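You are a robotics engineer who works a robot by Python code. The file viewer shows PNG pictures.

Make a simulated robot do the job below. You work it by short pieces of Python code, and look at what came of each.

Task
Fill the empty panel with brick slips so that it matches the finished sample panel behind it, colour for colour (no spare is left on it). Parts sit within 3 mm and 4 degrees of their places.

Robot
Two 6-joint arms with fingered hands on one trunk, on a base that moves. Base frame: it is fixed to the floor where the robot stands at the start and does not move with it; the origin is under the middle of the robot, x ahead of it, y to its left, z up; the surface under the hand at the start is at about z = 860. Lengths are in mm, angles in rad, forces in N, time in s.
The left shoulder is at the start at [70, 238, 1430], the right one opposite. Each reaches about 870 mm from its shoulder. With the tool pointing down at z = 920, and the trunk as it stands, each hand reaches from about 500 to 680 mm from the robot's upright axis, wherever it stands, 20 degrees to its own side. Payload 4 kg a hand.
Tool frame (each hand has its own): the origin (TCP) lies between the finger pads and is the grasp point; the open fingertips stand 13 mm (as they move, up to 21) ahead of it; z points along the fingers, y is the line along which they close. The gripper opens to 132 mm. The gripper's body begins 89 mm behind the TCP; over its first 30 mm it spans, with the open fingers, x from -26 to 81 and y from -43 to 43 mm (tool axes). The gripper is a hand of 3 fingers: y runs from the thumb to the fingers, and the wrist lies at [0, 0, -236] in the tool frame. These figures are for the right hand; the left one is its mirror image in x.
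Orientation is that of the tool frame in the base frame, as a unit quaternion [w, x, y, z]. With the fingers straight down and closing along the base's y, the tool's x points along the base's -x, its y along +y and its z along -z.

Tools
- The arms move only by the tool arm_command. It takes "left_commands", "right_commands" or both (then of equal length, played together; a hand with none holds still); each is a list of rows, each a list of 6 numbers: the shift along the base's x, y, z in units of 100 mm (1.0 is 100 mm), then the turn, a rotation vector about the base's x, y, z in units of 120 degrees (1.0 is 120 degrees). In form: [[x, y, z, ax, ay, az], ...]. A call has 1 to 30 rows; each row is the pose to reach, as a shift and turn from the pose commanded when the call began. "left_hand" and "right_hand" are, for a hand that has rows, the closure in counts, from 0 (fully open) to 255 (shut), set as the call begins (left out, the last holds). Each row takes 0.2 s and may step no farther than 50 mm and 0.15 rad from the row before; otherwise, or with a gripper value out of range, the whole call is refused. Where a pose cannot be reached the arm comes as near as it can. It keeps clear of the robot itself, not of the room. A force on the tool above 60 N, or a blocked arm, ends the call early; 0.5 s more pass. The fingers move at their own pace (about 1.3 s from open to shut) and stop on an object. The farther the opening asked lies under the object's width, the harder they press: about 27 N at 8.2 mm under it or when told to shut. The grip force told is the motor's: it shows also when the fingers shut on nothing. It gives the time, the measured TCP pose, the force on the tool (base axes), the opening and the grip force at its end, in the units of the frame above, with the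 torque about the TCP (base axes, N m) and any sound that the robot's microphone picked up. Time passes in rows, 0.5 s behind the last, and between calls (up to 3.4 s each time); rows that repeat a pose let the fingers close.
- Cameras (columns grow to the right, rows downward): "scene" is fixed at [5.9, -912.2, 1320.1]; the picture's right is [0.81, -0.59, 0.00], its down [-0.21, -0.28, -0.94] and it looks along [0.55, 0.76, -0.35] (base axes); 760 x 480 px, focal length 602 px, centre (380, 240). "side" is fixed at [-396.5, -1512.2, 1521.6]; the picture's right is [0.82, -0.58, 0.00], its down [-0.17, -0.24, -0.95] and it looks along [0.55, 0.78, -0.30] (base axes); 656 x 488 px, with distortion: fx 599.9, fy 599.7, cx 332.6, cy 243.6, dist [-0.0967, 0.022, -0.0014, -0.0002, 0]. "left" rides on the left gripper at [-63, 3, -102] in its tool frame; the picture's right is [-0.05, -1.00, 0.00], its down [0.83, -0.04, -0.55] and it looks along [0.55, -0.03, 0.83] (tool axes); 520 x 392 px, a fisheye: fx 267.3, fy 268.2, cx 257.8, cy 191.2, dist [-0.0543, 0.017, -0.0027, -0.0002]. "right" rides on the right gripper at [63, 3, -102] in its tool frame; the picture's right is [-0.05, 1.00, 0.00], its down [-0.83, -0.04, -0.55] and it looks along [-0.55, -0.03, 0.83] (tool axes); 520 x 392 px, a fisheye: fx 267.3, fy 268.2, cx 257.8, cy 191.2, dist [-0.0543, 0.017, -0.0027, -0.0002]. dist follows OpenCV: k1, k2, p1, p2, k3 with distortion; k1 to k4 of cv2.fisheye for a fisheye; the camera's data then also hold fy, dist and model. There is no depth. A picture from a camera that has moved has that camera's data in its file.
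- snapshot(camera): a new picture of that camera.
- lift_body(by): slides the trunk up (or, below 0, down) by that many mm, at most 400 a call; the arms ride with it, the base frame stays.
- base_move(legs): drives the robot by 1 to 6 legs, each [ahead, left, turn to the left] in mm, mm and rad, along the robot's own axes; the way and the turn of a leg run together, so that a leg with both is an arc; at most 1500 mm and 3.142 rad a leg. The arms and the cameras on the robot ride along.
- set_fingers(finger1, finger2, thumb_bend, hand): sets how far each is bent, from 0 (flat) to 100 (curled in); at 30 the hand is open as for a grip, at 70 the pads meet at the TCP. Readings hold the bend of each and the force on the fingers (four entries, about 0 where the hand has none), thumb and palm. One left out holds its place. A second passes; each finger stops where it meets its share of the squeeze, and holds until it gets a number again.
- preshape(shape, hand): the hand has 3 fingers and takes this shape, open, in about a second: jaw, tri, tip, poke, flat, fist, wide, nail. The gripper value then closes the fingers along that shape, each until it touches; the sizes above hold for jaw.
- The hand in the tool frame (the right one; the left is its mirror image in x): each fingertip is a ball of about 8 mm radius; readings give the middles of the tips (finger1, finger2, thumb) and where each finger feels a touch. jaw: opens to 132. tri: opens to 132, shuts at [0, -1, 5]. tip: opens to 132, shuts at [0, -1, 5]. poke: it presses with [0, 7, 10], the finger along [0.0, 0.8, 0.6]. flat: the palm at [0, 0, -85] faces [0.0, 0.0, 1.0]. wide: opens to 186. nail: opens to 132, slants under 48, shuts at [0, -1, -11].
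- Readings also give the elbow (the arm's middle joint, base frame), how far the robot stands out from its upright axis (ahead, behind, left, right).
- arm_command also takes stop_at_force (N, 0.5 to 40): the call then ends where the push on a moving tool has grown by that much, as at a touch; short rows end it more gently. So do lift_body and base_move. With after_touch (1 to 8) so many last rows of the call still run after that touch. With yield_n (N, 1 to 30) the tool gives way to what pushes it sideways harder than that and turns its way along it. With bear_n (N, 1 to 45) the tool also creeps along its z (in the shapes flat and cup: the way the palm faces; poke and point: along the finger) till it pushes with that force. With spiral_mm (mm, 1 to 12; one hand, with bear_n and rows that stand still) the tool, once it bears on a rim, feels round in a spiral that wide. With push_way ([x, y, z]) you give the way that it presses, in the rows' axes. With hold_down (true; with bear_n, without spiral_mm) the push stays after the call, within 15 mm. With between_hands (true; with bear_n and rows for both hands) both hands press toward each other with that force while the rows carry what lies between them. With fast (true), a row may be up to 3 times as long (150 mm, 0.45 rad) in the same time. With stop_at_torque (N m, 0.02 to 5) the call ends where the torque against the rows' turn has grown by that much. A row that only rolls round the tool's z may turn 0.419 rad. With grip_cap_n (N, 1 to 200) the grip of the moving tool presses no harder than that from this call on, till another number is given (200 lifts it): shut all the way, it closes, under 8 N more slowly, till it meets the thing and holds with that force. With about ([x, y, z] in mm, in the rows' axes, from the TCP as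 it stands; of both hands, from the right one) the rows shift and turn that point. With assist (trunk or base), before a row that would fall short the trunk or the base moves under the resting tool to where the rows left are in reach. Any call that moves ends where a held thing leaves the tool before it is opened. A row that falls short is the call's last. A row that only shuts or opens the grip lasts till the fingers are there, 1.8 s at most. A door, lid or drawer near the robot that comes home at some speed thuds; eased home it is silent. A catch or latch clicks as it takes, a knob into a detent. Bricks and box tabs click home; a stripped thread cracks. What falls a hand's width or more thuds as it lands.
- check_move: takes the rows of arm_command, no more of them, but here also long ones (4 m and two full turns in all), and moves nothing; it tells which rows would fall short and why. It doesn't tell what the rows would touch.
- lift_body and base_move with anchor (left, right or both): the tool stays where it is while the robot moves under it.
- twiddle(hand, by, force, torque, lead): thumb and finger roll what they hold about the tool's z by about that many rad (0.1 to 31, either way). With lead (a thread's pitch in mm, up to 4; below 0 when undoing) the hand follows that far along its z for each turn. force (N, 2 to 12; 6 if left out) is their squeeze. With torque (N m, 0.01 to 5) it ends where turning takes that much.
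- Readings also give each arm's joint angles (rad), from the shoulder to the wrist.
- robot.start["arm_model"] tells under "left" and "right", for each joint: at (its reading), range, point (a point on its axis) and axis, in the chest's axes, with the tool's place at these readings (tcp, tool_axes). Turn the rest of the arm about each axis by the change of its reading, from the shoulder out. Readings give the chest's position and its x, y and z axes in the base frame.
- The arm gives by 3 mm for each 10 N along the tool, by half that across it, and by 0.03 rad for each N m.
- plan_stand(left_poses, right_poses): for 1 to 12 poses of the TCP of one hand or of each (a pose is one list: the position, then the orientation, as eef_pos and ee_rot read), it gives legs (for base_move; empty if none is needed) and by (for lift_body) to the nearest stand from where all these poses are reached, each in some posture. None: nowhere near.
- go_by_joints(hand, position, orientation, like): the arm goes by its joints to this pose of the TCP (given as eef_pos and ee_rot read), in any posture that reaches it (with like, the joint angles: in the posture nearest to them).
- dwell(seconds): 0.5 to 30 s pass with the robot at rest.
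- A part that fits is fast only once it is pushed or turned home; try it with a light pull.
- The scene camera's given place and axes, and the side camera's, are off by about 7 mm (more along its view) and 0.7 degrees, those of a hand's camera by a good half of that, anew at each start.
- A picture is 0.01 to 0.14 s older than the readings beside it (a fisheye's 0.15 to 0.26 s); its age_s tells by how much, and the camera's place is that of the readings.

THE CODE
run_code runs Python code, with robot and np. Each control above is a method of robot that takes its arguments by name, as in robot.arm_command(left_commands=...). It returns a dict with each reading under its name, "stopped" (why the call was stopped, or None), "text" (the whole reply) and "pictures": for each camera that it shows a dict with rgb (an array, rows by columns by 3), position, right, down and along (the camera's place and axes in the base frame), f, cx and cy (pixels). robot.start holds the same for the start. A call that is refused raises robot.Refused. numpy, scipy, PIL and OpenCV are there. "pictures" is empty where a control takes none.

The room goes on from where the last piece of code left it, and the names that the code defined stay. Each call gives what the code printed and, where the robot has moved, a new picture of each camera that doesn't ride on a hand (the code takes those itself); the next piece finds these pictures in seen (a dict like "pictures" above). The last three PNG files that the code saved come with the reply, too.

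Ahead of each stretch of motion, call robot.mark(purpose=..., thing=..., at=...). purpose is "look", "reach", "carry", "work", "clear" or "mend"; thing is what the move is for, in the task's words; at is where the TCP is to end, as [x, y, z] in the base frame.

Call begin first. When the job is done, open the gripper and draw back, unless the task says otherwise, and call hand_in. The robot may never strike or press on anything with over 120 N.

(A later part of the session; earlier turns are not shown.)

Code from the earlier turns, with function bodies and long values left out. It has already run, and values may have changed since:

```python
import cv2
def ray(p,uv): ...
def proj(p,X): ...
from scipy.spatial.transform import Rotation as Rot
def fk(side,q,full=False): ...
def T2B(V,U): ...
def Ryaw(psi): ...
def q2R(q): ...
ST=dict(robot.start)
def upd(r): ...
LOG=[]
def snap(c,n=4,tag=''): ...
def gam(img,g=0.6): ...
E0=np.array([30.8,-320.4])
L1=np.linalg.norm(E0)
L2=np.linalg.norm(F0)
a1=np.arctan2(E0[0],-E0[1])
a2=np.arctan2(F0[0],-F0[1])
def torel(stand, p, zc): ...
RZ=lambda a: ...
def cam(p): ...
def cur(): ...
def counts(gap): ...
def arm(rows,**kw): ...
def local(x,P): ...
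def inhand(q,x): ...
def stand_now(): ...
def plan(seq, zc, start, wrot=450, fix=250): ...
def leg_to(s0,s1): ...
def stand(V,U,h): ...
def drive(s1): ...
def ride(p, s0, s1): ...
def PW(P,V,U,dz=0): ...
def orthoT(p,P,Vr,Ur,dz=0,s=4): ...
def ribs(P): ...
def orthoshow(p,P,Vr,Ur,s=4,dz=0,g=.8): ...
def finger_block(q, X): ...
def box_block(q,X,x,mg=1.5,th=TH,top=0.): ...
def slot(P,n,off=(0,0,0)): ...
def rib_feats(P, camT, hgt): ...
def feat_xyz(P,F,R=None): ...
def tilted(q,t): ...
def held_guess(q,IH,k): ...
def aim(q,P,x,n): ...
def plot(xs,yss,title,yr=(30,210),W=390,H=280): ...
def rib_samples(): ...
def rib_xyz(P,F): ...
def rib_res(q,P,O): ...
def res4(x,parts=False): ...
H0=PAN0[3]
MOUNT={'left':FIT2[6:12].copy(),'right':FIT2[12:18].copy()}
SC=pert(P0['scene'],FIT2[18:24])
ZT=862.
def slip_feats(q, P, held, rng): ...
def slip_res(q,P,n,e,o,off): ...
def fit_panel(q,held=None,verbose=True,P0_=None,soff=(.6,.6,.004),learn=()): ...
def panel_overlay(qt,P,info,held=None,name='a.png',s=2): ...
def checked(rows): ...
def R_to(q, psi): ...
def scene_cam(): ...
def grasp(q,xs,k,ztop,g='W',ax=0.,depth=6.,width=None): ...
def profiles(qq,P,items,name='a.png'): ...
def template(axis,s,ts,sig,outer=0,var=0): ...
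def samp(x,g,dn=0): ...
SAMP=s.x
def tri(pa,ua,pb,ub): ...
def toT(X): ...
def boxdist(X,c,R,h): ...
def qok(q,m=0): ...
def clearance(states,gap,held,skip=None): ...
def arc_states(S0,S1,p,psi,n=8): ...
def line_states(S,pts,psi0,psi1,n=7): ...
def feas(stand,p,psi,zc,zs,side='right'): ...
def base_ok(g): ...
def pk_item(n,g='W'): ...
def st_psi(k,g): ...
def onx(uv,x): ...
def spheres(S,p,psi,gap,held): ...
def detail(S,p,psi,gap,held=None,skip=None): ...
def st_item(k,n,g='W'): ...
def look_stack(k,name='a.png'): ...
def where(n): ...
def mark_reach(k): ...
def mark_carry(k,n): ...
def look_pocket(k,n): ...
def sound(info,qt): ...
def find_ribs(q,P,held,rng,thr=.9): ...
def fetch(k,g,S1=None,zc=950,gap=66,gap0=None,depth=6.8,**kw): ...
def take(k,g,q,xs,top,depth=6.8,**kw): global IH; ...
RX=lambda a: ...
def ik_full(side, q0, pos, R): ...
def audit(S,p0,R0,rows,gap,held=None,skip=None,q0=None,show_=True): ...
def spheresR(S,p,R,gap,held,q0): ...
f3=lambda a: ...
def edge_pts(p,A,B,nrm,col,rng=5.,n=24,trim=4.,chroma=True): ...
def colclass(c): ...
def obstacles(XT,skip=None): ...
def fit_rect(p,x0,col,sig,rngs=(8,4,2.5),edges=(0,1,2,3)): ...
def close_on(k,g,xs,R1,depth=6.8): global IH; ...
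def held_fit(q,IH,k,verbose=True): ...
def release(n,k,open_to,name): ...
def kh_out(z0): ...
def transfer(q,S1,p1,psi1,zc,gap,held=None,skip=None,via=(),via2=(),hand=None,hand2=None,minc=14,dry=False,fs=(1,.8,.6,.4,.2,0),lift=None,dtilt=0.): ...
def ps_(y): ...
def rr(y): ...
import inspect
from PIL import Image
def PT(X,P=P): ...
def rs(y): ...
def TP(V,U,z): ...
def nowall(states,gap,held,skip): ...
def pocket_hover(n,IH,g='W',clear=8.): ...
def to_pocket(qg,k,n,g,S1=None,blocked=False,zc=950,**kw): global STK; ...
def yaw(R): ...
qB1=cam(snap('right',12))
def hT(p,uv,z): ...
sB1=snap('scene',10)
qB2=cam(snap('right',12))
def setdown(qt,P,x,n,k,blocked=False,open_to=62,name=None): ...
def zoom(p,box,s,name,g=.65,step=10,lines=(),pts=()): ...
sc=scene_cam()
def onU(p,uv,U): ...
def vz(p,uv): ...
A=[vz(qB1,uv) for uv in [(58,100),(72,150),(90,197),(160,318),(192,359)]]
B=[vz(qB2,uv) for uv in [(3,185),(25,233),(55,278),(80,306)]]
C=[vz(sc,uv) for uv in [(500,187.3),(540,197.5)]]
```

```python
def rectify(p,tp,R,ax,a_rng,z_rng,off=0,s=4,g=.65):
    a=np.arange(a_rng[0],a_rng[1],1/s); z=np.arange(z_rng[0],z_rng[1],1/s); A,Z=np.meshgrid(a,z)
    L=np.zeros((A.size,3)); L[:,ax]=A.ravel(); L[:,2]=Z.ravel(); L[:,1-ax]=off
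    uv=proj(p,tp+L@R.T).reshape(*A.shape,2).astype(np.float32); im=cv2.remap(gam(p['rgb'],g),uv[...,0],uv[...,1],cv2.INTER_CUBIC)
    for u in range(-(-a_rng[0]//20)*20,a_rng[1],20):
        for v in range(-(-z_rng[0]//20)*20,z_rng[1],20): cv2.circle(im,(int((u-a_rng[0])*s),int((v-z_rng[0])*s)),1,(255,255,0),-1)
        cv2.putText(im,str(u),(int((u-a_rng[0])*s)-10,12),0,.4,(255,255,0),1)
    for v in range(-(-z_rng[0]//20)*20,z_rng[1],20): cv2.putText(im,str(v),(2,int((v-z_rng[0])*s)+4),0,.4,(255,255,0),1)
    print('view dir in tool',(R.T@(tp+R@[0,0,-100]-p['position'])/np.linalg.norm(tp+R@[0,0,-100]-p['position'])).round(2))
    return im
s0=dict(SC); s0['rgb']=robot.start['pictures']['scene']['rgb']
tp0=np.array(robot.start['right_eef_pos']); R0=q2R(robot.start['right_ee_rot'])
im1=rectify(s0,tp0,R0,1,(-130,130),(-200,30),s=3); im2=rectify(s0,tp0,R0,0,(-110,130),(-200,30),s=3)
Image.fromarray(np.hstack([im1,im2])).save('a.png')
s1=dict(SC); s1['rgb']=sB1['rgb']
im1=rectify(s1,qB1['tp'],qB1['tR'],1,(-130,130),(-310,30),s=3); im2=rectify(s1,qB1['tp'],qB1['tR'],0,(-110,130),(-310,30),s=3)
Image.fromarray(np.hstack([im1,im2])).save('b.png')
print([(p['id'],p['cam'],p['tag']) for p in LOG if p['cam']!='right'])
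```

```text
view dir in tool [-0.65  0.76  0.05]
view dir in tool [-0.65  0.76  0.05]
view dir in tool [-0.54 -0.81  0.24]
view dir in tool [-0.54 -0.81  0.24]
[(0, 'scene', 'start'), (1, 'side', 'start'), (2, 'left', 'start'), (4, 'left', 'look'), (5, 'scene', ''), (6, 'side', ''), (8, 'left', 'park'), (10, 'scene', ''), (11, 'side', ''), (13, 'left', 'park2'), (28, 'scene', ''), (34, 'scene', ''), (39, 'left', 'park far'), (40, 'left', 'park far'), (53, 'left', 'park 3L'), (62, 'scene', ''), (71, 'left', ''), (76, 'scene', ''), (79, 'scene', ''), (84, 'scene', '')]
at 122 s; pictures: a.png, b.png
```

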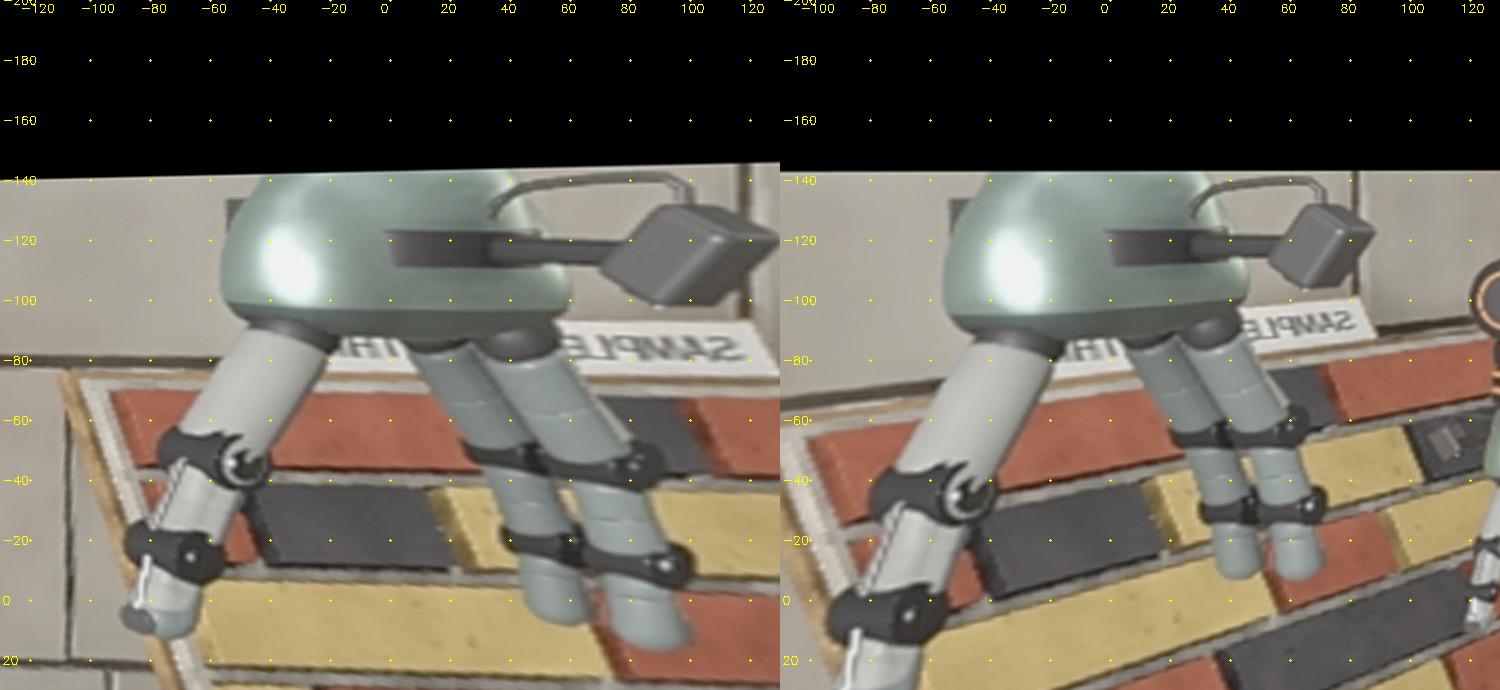

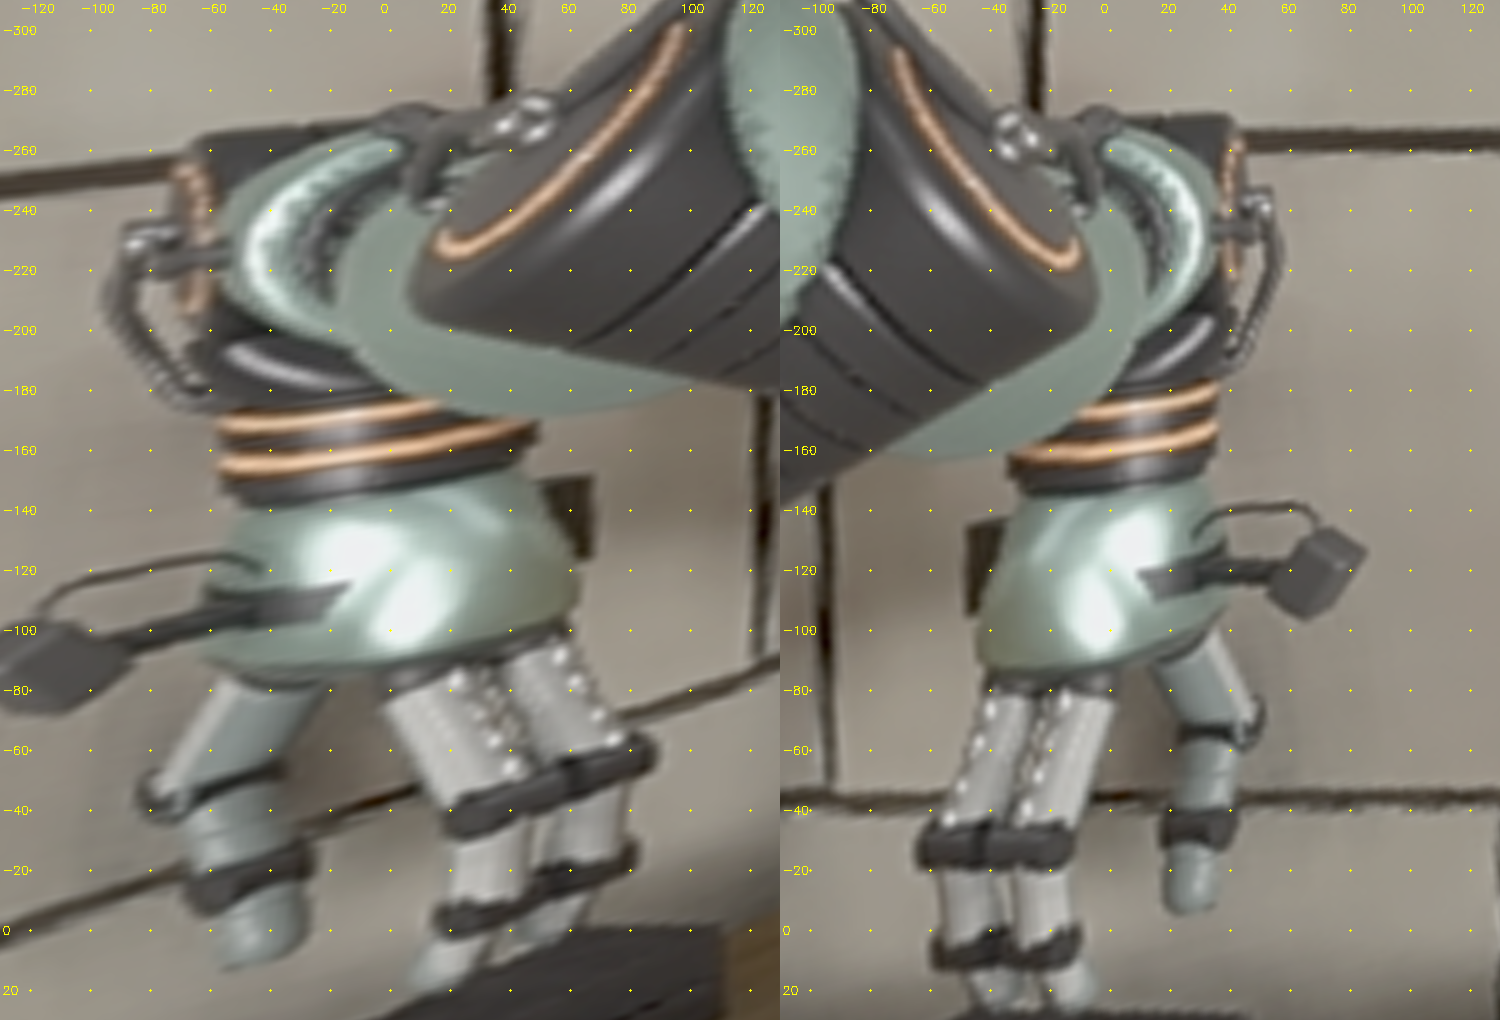

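```python
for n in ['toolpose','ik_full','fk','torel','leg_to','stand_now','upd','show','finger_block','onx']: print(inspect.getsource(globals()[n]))
print(L1,L2,[(k,ST[k]) for k in ST if not k.startswith('right')])
print({k:v for k,v in robot.start['arm_model']['left'].items()} if isinstance(robot.start['arm_model']['left'],dict) else robot.start['arm_model']['left'])
```

```text
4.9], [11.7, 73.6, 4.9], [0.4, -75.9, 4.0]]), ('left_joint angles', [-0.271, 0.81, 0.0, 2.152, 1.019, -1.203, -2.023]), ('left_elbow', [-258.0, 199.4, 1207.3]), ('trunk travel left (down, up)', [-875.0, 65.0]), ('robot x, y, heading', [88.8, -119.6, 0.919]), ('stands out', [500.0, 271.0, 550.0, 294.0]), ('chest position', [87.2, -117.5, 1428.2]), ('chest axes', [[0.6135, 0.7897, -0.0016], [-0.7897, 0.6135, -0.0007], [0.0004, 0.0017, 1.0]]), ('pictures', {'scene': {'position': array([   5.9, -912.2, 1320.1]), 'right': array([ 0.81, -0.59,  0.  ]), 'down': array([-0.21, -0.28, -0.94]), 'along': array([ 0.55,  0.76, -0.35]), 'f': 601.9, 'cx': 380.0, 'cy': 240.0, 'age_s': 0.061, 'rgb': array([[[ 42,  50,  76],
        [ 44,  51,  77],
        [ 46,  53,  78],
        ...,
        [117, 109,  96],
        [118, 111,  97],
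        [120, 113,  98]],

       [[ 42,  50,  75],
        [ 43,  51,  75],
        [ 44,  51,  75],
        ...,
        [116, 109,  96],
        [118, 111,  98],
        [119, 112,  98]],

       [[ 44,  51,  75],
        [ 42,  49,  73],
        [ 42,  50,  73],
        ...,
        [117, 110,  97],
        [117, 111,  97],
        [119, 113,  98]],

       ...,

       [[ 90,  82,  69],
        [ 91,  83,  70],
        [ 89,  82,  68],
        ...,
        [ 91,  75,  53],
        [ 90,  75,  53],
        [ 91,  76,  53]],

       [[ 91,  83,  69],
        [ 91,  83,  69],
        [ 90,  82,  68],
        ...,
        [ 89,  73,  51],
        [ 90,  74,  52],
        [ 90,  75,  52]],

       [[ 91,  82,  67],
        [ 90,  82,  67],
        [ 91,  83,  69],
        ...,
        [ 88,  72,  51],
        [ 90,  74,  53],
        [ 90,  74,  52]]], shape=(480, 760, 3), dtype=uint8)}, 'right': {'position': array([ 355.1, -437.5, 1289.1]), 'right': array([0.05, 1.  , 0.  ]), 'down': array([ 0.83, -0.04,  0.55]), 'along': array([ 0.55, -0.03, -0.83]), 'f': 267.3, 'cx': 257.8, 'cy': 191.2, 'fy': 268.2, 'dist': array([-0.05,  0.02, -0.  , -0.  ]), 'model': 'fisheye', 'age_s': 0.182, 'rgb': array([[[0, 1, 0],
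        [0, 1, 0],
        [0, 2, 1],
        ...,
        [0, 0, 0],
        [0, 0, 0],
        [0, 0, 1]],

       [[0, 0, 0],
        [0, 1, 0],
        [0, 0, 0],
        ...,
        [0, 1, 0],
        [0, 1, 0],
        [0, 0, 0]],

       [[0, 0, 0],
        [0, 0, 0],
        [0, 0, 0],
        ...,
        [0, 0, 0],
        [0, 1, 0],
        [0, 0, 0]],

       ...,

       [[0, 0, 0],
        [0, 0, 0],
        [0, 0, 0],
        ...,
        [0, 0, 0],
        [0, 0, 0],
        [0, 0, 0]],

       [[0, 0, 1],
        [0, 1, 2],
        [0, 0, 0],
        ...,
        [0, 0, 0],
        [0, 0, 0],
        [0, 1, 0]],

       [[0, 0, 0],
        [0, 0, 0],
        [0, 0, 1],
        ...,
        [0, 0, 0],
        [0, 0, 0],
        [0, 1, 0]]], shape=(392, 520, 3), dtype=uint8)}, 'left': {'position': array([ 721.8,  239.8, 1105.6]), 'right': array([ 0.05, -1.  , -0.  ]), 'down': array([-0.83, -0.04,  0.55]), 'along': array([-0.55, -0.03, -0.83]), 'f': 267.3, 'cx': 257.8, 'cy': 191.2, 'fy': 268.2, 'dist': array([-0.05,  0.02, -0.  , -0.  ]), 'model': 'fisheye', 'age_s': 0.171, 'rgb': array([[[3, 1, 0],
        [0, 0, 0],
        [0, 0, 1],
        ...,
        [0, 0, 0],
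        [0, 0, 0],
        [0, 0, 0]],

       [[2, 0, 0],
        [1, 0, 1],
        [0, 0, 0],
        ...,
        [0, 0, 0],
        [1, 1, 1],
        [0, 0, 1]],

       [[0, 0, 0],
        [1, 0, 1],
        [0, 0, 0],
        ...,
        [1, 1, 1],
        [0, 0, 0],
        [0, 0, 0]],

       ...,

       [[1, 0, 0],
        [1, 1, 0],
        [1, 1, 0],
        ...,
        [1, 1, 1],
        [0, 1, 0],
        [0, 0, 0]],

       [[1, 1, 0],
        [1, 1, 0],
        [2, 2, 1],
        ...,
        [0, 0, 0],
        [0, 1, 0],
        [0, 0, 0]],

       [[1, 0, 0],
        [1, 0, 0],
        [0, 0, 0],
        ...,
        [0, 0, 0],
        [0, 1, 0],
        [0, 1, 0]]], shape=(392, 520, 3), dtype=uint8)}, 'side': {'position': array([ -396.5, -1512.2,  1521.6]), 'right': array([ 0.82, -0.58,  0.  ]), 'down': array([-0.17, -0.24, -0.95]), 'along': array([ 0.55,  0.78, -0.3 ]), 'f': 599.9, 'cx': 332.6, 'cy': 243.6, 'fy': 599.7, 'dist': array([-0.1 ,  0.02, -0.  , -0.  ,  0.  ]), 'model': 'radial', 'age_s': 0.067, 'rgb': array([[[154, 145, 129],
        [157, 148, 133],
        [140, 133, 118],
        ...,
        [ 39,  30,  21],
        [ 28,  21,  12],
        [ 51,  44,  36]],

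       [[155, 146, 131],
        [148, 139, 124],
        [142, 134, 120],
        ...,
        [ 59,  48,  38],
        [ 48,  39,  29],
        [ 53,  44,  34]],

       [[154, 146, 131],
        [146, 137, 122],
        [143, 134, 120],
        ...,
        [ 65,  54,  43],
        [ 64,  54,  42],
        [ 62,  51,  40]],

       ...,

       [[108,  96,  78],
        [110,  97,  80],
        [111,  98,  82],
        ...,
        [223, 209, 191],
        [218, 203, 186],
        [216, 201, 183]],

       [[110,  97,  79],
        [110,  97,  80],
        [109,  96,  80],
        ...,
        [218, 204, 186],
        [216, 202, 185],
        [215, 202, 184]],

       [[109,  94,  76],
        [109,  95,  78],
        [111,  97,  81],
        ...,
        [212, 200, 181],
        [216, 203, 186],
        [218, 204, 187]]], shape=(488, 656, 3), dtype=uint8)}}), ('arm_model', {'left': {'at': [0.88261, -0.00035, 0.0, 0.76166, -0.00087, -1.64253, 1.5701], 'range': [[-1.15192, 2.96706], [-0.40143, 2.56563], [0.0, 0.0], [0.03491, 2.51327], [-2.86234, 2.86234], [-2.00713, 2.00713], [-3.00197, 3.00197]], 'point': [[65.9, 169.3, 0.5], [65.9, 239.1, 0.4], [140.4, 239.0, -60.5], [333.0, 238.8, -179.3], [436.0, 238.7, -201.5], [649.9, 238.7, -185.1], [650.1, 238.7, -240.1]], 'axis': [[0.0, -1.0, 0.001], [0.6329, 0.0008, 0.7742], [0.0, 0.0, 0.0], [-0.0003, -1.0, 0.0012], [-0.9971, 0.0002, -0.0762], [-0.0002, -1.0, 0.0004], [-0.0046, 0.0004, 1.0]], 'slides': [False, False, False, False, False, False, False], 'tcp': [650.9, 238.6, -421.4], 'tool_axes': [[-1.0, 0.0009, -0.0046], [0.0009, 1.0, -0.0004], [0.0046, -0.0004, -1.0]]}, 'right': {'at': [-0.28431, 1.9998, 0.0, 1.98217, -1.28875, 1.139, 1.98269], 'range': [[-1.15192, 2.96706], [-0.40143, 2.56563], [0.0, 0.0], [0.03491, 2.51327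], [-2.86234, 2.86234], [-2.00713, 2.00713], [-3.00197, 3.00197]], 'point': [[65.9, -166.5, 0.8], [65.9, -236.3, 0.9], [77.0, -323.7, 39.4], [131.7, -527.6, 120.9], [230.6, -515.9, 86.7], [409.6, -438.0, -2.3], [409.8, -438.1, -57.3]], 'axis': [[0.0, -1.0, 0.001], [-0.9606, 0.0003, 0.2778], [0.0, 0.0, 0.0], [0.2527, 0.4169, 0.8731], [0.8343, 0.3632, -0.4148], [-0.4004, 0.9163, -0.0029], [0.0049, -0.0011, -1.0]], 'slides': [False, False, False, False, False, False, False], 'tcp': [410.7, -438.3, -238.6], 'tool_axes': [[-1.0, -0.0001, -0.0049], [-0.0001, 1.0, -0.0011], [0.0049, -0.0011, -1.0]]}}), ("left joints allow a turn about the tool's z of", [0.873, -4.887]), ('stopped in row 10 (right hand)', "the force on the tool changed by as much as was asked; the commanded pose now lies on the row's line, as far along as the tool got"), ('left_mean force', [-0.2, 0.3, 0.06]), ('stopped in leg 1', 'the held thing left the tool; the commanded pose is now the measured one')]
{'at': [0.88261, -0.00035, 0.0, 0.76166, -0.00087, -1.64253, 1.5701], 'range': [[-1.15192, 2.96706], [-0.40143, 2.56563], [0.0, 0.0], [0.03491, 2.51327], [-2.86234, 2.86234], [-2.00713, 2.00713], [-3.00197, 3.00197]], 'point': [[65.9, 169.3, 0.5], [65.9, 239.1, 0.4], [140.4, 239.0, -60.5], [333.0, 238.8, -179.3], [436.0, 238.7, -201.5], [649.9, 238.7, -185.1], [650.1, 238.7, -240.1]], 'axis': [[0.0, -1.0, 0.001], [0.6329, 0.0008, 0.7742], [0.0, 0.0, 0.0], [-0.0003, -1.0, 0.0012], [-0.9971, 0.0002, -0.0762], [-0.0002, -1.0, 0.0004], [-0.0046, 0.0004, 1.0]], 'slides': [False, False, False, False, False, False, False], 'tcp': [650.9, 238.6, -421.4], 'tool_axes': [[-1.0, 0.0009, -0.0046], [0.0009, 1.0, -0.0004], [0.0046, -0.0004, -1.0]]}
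at 122 s; pictures: none, as the robot has not moved
```

```python
print(L1,L2,ST['left_eef_pos'],ST['left_ee_rot'])
print('table left front corner',hT(s0,(33,216.5),ZT),'right back',hT(s0,(740,305),ZT))
sd=LOG[1]; print('side: right front corner',hT(sd,(358,384),ZT),'left front leg foot',hT(sd,(146,431),0),'right front leg',onU(sd,(363,420),-640), 'neighbour leg foot',hT(sd,(130,412),0))
print('posts',hT(s0,(242,169),ZT),hT(s0,(263,167),ZT),hT(s0,(722,314),ZT))
```

```text
321.8769951394476 316.8300017359467 [133.5, 378.3, 1031.4] [-0.01, 0.96, 0.037, 0.276]
table left front corner [-191.3  656.9  862. ] right back [ 518.6 -696.9  862. ]
side: right front corner [-204.  -708.5  862. ] left front leg foot [-146.4  643.3    0. ] right front leg [-118.7 -640.   700. ] neighbour leg foot [-138.4  826.1    0. ]
posts [422.1 710.6 862. ] [483.3 685.3 862. ] [ 464.7 -688.3  862. ]
at 122 s; pictures: none, as the robot has not moved
```

```python
def ontool(p,uv,x):
    o=p['tR'].T@(p['position']-p['tp']); d=p['tR'].T@ray(p,uv)[0]; return (o+d*(x-o[0])/d[0]).round(1)
def rep(p,pts):
    print('tips',p['tips'].tolist())
    for nm,uv,x in pts: print('  ',nm,ontool(p,uv,x))
rep(qB1,[('th PIP',(94.5,251),12),('th DIP',(151,202),11),('f1 PIP',(445,212.5),23.5),('f1 DIP',(394,163),22.5)])
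rep(qB2,[('th PIP',(257/2.5,620/2.5),12),('th DIP',(418/2.5,497/2.5),11),('f1 PIP',(1095/2.5,525/2.5),23.5),('f1 DIP',(946/2.5,401/2.5),22.5)])
pq=[p for p in LOG if p['cam']=='right' and 'tips' in p and abs(p['tips'][0][1]-62.3)<.6][-1]
rep(cam(pq),[('th PIP',(83,255.5),12),('th DIP',(114,201),11),('f1 PIP',(462,218.5),23.5),('f1 DIP',(428,167.5),22.5)])
l=cam(snap('left',6)); zoom(l,(0,0,520,392),2,'a.png',step=20); print(l['tips'])
```

```text
tips [[12.1, 39.4, 5.0], [-11.4, 38.9, 4.5], [0.3, -40.7, 4.5]]
   th PIP [ 12.  -55.  -50.2]
   th DIP [ 11.  -43.1 -22.2]
   f1 PIP [ 23.5  51.1 -51.7]
   f1 DIP [ 22.5  47.9 -20.4]
tips [[12.6, 31.3, 5.1], [-12.4, 29.5, 4.8], [1.0, -29.8, 2.7]]
   th PIP [ 12.  -52.2 -48.6]
   th DIP [ 11.  -36.8 -20.4]
   f1 PIP [ 23.5  49.2 -50.3]
   f1 DIP [ 22.5  42.1 -18.2]
tips [[12.2, 62.3, 5.2], [-12.1, 61.9, 5.0], [-0.1, -63.9, 4.8]]
   th PIP [ 12.  -58.9 -52.7]
   th DIP [ 11.  -61.5 -20.6]
   f1 PIP [ 23.5  56.  -55.2]
   f1 DIP [ 22.5  62.  -24. ]
[[-12.2  73.8   4.9]
 [ 11.7  73.6   4.9]
 [  0.4 -75.9   4. ]]
at 122 s; pictures: a.png
```

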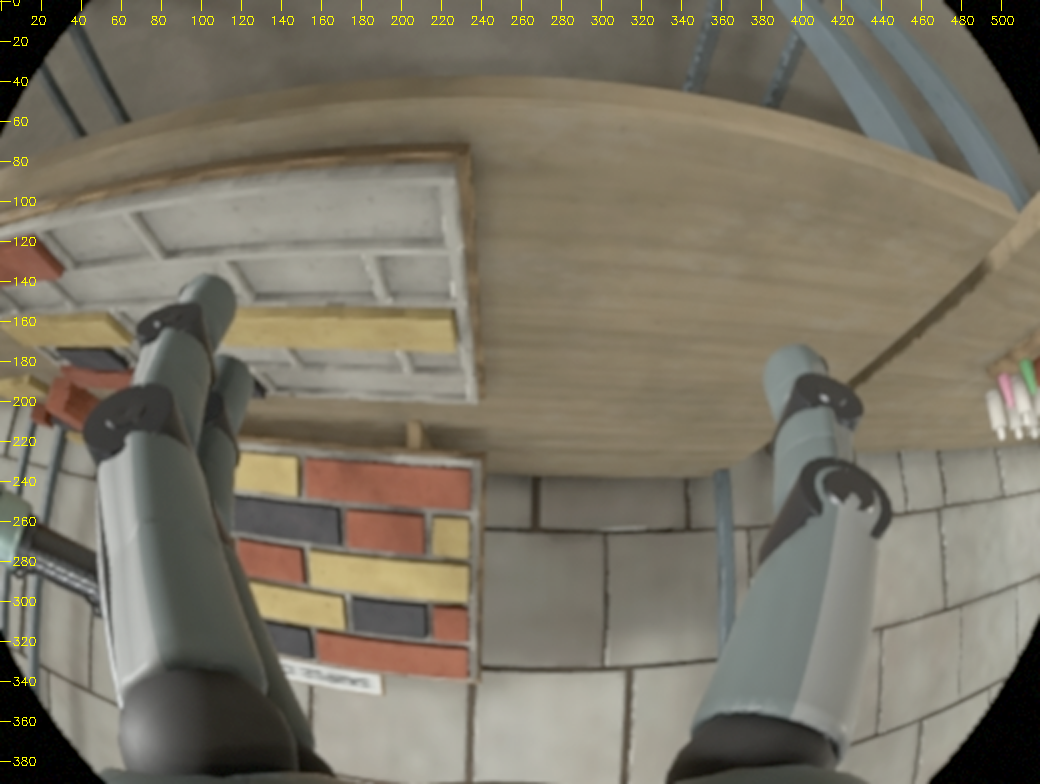

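```python
print('left toe',hT(l,(203,210.5),ZT),hT(l,(209.5,210.5),ZT),'post',hT(l,(356,234.5),ZT),hT(l,(363,234.5),ZT),'panel corner',hT(l,(237,200.5),879.8),'board corner',hT(l,(241,226),903))
from scipy.optimize import minimize
ENV=dict(wall=536.,heel=454.5,sU=197.,sH=9.5,bU=295.)
def env(XT):
    a=SAMP[3]; up=np.array([np.sin(a),0,np.cos(a)]); nr=np.array([-np.cos(a),0,np.sin(a)]); R=np.c_[nr,[0,1,0],up]; o=np.array(SAMP[:3])
    D={'sample':boxdist(XT,o+up*156-nr*3,R,np.array([16,297,170])),'sign':boxdist(XT,o+up*355-nr*12,R,np.array([10,120,30])),'wall':ENV['wall']-XT[:,0],
       'post':np.hypot(XT[:,0]-478,XT[:,1]-675)-24,'table':np.where(XT[:,0]>-240,XT[:,2]-ZT,999)}
    e=(XT[:,0]-ENV['heel']+.116*(XT[:,2]-ZT))/np.hypot(1,.116); u=abs(XT[:,1]-ENV['sU'])-ENV['sH']; f=np.maximum(270-XT[:,0],(XT-o)@nr); e=np.maximum(np.maximum(e,f),XT[:,2]-1190)
    D['support']=np.hypot(np.maximum(e,0),np.maximum(u,0))+np.minimum(np.maximum(e,u),0)
    D['panel']=boxdist(XT,np.array([0,0,875.]),np.eye(3),np.array([170,297,15]))
    return D
def chain(yt,x,sg=1):
    return np.array([(x,sg*26,-94,12.5),(x,sg*(39+(yt-8)*.37 if yt<45 else 52.7+(yt-45)*.25),-46-(yt-8)*.15,11.5),(x,sg*(24+(yt-8)*.72),-17-(yt-8)*.1,10),(x,sg*yt,5,8)],float)
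def caps(C,n=6): return np.vstack([np.linspace(a,b,n,endpoint=False) for a,b in zip(C[:-1],C[1:])]+[C[-1:]])
BODY=np.array([(sx*7,sy*25,-109,21.5) for sx in(-1,1) for sy in(-1,0,1)]+[(0,sy*10,-127,28) for sy in(-1,1)]+[(26,sy*22,z,5) for sy in(-1,1) for z in(-111,-131)]+[(0,0,z,31) for z in(-150,-170,-190)]+[(-70,3,-118,18),(-48,3,-118,8),(-35,3,-118,9),(-48,3,-140,4),(-66,3,-139,4)],float)
THUMB=np.array([(0,-26,-94,13),(0,-36,-46,12),(0,-12,-25,11),(0,12,-28,9)],float)
def RT(th,ps=0.,ph=0.):
    R=np.array([[1,0,0],[0,-np.sin(th),np.cos(th)],[0,-np.cos(th),-np.sin(th)]]).T
    return RZ(ph)@R@RZ(ps)
def handL(yt1,yt2=None,thumb=None):
    parts={'f1':caps(chain(yt1,-12)),'f2':caps(chain(yt1 if yt2 is None else yt2,12)),'thumb':caps(THUMB if thumb is None else thumb),'body':BODY,'wrist':np.array([(0,0,-236,40.)])}
    return parts
def clearL(tip,R,H,ref=None,detail=False):
    ref=H['f1'][-1,:3] if ref is None else ref; p=np.array(tip)-R@ref; out={}
    for nm,L in H.items():
        for k,d in env(p+L[:,:3]@R.T).items(): out[nm+'/'+k]=float((d-L[:,3]).min())
    return {k:round(v,1) for k,v in sorted(out.items(),key=lambda a:a[1]) if v<20} if detail else np.array(list(out.values()))
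for tip in [(463,135,887.6),(463,120,887.6),(460,125,887.6),(490,140,887.6),(500,150,887.6)]:
  for yt in (15,30):
    H=handL(yt); best=None
    for x0 in [(.8,.2,0),(.6,0,0),(1,.4,.1)]:
        s=minimize(lambda v:np.log(np.exp(-clearL(tip,RT(*v),H)/1.).sum()),x0,method='Nelder-Mead')
        if best is None or s.fun<best.fun: best=s
    print(tip,yt,best.x.round(2),clearL(tip,RT(*best.x),H,detail=True))
```

```text
left toe [267.7 188.4 862. ] [265.3 205.4 862. ] post [456.9 656.1 862. ] [457.9 682.8 862. ] panel corner [147.7 281.5 879.8] board corner [248.7 287.  903. ]
(463, 135, 887.6) 15 [ 0.75 -0.04 -0.06] {'body/support': 9.9, 'wrist/wall': 10.7, 'f1/support': 11.0, 'thumb/table': 11.0, 'thumb/support': 13.0, 'f2/table': 16.8, 'f1/table': 17.6}
(463, 135, 887.6) 30 [ 0.89 -0.06 -0.07] {'body/support': 9.9, 'wrist/wall': 10.5, 'f1/support': 10.8, 'thumb/table': 11.3, 'thumb/support': 13.1, 'f2/table': 16.7, 'f1/table': 17.6}
(463, 120, 887.6) 15 [ 0.69  0.17 -0.06] {'body/support': 7.0, 'wrist/wall': 7.9, 'thumb/table': 8.8, 'f1/support': 8.9, 'body/wall': 17.5, 'f1/table': 17.6}
(463, 120, 887.6) 30 [ 0.85  0.23 -0.03] {'body/support': 7.9, 'wrist/wall': 8.8, 'f1/support': 10.0, 'thumb/table': 11.2, 'body/wall': 15.3, 'f1/table': 17.6}
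(460, 125, 887.6) 15 [ 1.51  1.76 -0.28] {'f1/table': 17.6, 'f2/table': 18.9, 'body/wall': 19.3}
(460, 125, 887.6) 30 [ 0.92  0.17 -0.06] {'body/support': 7.4, 'wrist/wall': 8.3, 'f1/support': 9.1, 'thumb/table': 14.4, 'body/wall': 17.2, 'f1/table': 17.6}
(490, 140, 887.6) 15 [0.74 0.32 0.2 ] {'body/support': 14.1, 'body/wall': 14.4, 'f2/wall': 14.7, 'thumb/table': 14.9, 'f1/table': 17.6, 'f1/support': 17.8}
(490, 140, 887.6) 30 [0.87 0.36 0.26] {'body/support': 14.5, 'f2/wall': 14.6, 'body/wall': 14.9, 'thumb/table': 15.0, 'f1/table': 17.6, 'f1/support': 18.6}
(500, 150, 887.6) 15 [0.55 0.66 0.38] {'f2/wall': 7.5, 'f1/support': 9.1, 'thumb/wall': 9.2, 'thumb/table': 11.8, 'body/support': 12.6, 'f1/table': 17.6, 'body/wall': 18.4}
(500, 150, 887.6) 30 [0.65 0.72 0.5 ] {'f2/wall': 7.6, 'f1/support': 9.2, 'thumb/wall': 9.3, 'body/support': 11.2, 'thumb/table': 11.5, 'f1/table': 17.6}
at 122 s; pictures: none, as the robot has not moved
```

```python
def ikG(side,rel,Rrel):
    # rel (N,3) TCP in the chest frame, Rrel (N,3,3)
    sg=-1 if side=='right' else 1
    w=np.atleast_2d(rel)-236.*Rrel[:,:,2]+[-65.9,-sg*237.7,0.]
    D2=(w**2).sum(1); c=(D2-L1**2-L2**2)/(2*L1*L2)
    with np.errstate(invalid='ignore'):
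        q4=np.arccos(c)+a1-a2
        wx=E0[0]+L2*np.sin(a2+q4); wz=E0[1]-L2*np.cos(a2+q4)
        q2=np.arcsin(sg*w[:,1]/(-wz)); z=wz*np.cos(q2)
    q1=np.arctan2(w[:,0],-w[:,2])-np.arctan2(wx,-z); ok=np.isfinite(q1)
    A=lambda ax,q:Rot.from_rotvec(np.outer(np.where(ok,q,0),ax)).as_matrix()
    Rf=A([0,-1,0],q1)@A([sg,0,0],q2)@A([0,-1,0],q4)
    M=Rf.transpose(0,2,1)@Rrel@Ryaw(0).T
    b=np.arccos(np.clip(M[:,2,2],-1,1)); al=np.arctan2(M[:,1,2],M[:,0,2]); ga=np.arctan2(M[:,2,1],-M[:,2,0])
    return np.c_[q1,q2,0*q1,q4,sg*al,-b,sg*ga]
S=stand_now(); print(ikG('left',torel(S,ST['left_eef_pos'],1428),(RZ(-S[2])@q2R(ST['left_ee_rot']))[None]),ST['left_joint angles'])
def TB(pT,R=None): 
    p=np.r_[T2B(pT[0],pT[1]),pT[2]]; return p if R is None else (p,RZ(H0)@R)
def armL(S,zc,pT,R_T):
    p,R=TB(pT,R_T); q=ikG('left',torel(S,p,zc),(RZ(-S[2])@R)[None])[0]
    if not np.isfinite(q).all(): return None,None
    J=toT(fk('left',q,True)[2]@RZ(S[2]).T+[S[0],S[1],zc]); f=np.linspace(0,1,13)[:-1]
    X=np.r_[J[2]+f[:,None]*(J[4]-J[2]),J[1]+f[:,None]*(J[2]-J[1])]; r=np.r_[np.interp(f,[0,.12,.3,.5,.7,.8,1],[72,58,50,40,36,38,38]),np.full(12,60)]
    return q,{k:round(float((d-r).min()),1) for k,d in env(X).items()}
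H=handL(28); ref=H['f1'][-1,:3]
KEY=[((461,120,887),(.87,.1,-.05)),((490,148,880),(.87,0,.08)),((490,330,880),(.87,0,.08)),((450,470,880),(1.25,0,.4))]
res=[]
for zc in (1180,1230,1280,1330):
  for h in (-.1,-.2,-.3,-.4,-.5,-.6,-.7):
    for V in (-200,-215,-230,-245,-260,-280):
      for U in (280,300,320,340,360):
        if not base_ok(np.array([[V,-U,-h]],float))[0]: continue
        S=stand(V,U,h); qs=[]; m=99
        for tip,a in KEY:
            R=RT(*a); q,c=armL(S,zc,np.array(tip)-R@ref,R)
            if q is None: break
            qs.append(q); m=min(m,*c.values())
        if len(qs)==len(KEY): qs=np.array(qs); res.append((m,zc,V,U,h,qs))
res.sort(key=lambda r:-r[0]); print(len(res))
for r_ in res[:25]: print(r_[:5],r_[5].min(0).round(2),r_[5].max(0).round(2))
```

```text
[[-0.26  0.78 -0.    2.14  1.01 -1.22 -2.04]] [-0.271, 0.81, 0.0, 2.152, 1.019, -1.203, -2.023]
66
(14.1, 1180, -230, 300, -0.5) [ 0.22  0.2   0.    1.03  0.79 -1.58 -1.22] [ 0.82  1.1   0.    1.57  1.29 -1.52 -0.65]
(13.5, 1230, -245, 280, -0.6) [-0.33  0.37 -0.    1.02  0.94 -1.49 -1.28] [ 0.7   1.51 -0.    1.48  1.78 -0.99 -0.77]
(12.3, 1180, -230, 280, -0.5) [ 0.16  0.24  0.    1.07  0.83 -1.6  -1.22] [ 0.79  1.17  0.    1.55  1.37 -1.47 -0.69]
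(11.6, 1230, -230, 300, -0.5) [ 0.17  0.19  0.    0.93  0.79 -1.49 -1.31] [ 0.79  1.01  0.    1.52  1.21 -1.41 -0.71]
(11.3, 1180, -245, 300, -0.5) [ 0.3   0.2   0.    0.92  0.79 -1.59 -1.27] [ 0.89  1.02  0.    1.5   1.22 -1.49 -0.7 ]
(10.4, 1180, -215, 320, -0.3) [ 0.58 -0.09  0.    0.65  0.61 -1.87 -1.34] [ 1.04  0.53  0.    1.49  0.9  -1.42 -0.81]
(10.2, 1230, -230, 280, -0.5) [ 0.13  0.23  0.    0.97  0.83 -1.5  -1.31] [ 0.76  1.08  0.    1.5   1.28 -1.42 -0.74]
(9.6, 1180, -200, 320, -0.2) [ 0.65 -0.21  0.    0.48  0.57 -1.93 -1.39] [ 1.12  0.35  0.    1.46  0.8  -1.37 -0.89]
(9.5, 1180, -230, 300, -0.4) [ 0.46  0.06  0.    0.84  0.7  -1.76 -1.3 ] [ 0.94  0.79  0.    1.5   1.05 -1.48 -0.76]
(9.3, 1230, -260, 280, -0.6) [-0.07  0.37 -0.    0.91  0.93 -1.47 -1.33] [ 0.77  1.29 -0.    1.41  1.53 -1.22 -0.78]
(9.2, 1180, -245, 280, -0.5) [ 0.26  0.24  0.    0.97  0.82 -1.58 -1.27] [ 0.85  1.09  0.    1.48  1.28 -1.51 -0.73]
(8.6, 1180, -260, 300, -0.5) [ 0.39  0.2   0.    0.78  0.78 -1.64 -1.32] [ 0.96  0.96  0.    1.42  1.15 -1.46 -0.76]
(8.5, 1180, -215, 300, -0.3) [ 0.57 -0.06  0.    0.74  0.63 -1.86 -1.34] [ 0.99  0.58  0.    1.48  0.93 -1.46 -0.82]
(8.3, 1230, -245, 300, -0.5) [ 0.25  0.19  0.    0.8   0.79 -1.52 -1.36] [ 0.87  0.96  0.    1.44  1.16 -1.39 -0.76]
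(7.9, 1180, -230, 320, -0.3) [ 0.63 -0.08  0.    0.4   0.64 -1.86 -1.42] [ 1.17  0.51  0.    1.41  0.88 -1.35 -0.85]
(7.7, 1280, -245, 280, -0.6) [-0.12  0.35 -0.    0.88  0.94 -1.39 -1.4 ] [ 0.7   1.21 -0.    1.4   1.47 -1.16 -0.8 ]
(7.5, 1230, -215, 320, -0.3) [ 0.51 -0.09  0.    0.44  0.64 -1.77 -1.46] [ 1.07  0.5   0.    1.44  0.89 -1.28 -0.86]
(7.4, 1180, -245, 300, -0.4) [ 0.53  0.07  0.    0.69  0.71 -1.77 -1.36] [ 1.02  0.75  0.    1.42  1.02 -1.44 -0.81]
(7.2, 1180, -200, 300, -0.2) [ 0.64 -0.18  0.    0.61  0.58 -1.92 -1.38] [ 1.05  0.4   0.    1.46  0.83 -1.42 -0.9 ]
(7.1, 1330, -245, 280, -0.7) [-0.47  0.46 -0.    0.83  1.06 -1.28 -1.52] [ 0.58  1.35 -0.    1.33  1.76 -0.85 -0.9 ]
(7.0, 1280, -230, 300, -0.5) [ 0.16  0.18  0.    0.76  0.8  -1.42 -1.42] [ 0.8   0.92  0.    1.44  1.17 -1.3  -0.79]
(6.9, 1230, -245, 280, -0.5) [ 0.22  0.23  0.    0.85  0.82 -1.5  -1.36] [ 0.83  1.01  0.    1.42  1.22 -1.41 -0.79]
(6.8, 1180, -230, 280, -0.4) [ 0.44  0.1   0.    0.9   0.73 -1.73 -1.3 ] [ 0.9   0.84  0.    1.48  1.09 -1.51 -0.78]
(6.6, 1180, -280, 280, -0.6) [ 0.12  0.38  0.    0.85  0.91 -1.54 -1.32] [ 0.89  1.27  0.    1.36  1.48 -1.4  -0.79]
(6.6, 1230, -230, 300, -0.4) [ 0.4   0.06  0.    0.7   0.71 -1.66 -1.4 ] [ 0.93  0.74  0.    1.44  1.03 -1.37 -0.82]
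at 122 s; pictures: none, as the robot has not moved
```

```python
robot.mark(purpose='reach',thing='long red brick slips behind the sample panel',at=TB((463,150,888)).round(0).tolist())
r=upd(robot.set_fingers(finger1=58,finger2=58,thumb_bend=100,hand='left'))
print(ST['left_fingertips'],ST['left_bend'],ST['left_finger forces'],ST['left_finger_gap'],ST['left_shape'],ST['left_eef_pos'])
l=cam(snap('left',8)); zoom(l,(60,60,460,392),3,'a.png',step=20)
```

```text
[[-11.9, 35.4, 7.7], [11.3, 36.4, 8.3], [0.0, 7.4, -4.0]] [52.0, 52.0, 79.0] [0.1, 0.0, 0.0, 0.0, 0.0, 0.1] 18.8 fingers [133.6, 378.3, 1031.5]
at 123 s; pictures: scene, side, a.png
```

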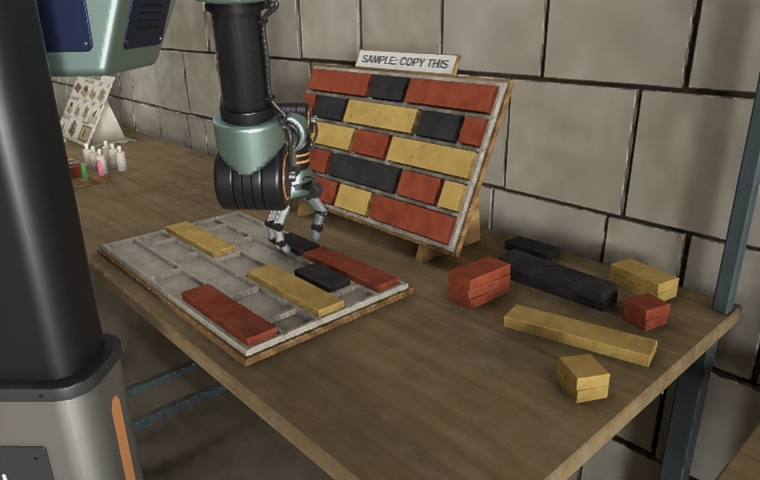

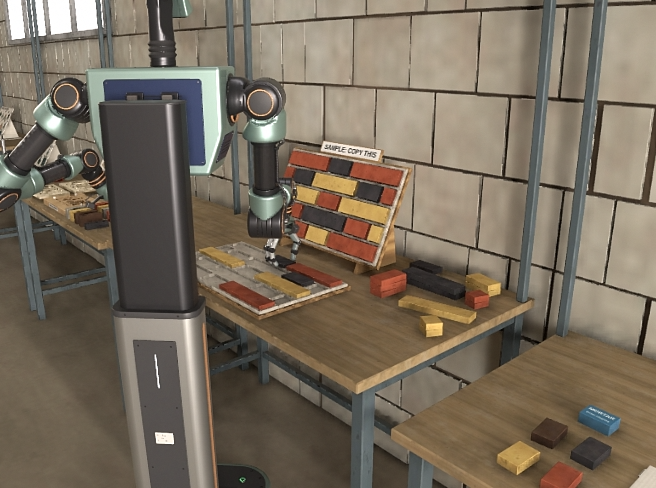

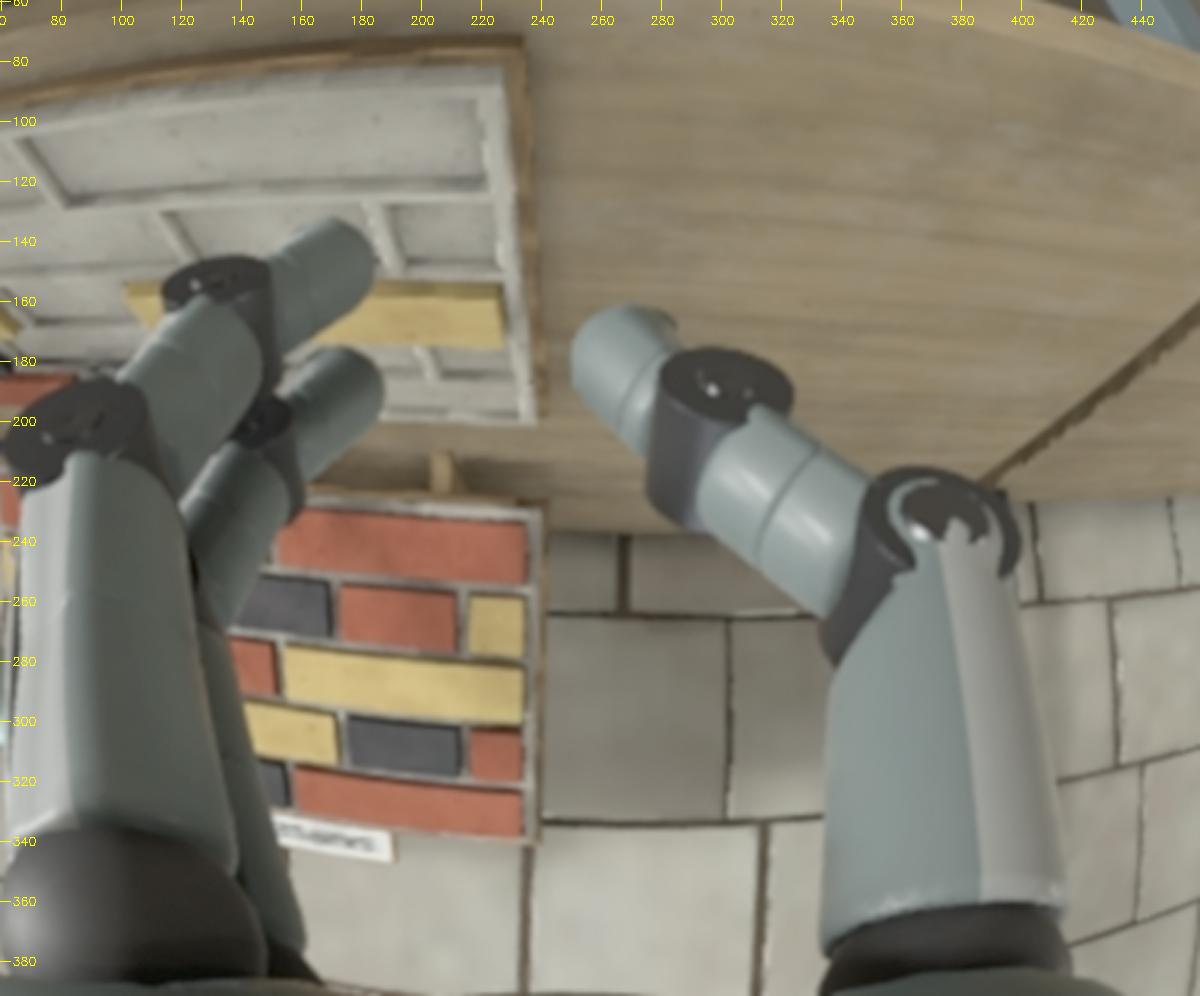

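```python
r=robot.snapshot(camera='left'); print([k for k in r if k!='pictures'][:40]); upd(r)
print(ST['t'],ST['left_fingertips'],ST['left_bend'],ST['left_finger forces'])
l=cam(snap('left',8)); zoom(l,(60,60,460,392),3,'a.png',step=20)
```

```text
['stopped', 'text', 'taken']
122.8 [[-11.9, 35.4, 7.7], [11.3, 36.4, 8.3], [0.0, 7.4, -4.0]] [52.0, 52.0, 79.0] [0.1, 0.0, 0.0, 0.0, 0.0, 0.1]
at 123 s; pictures: a.png
```

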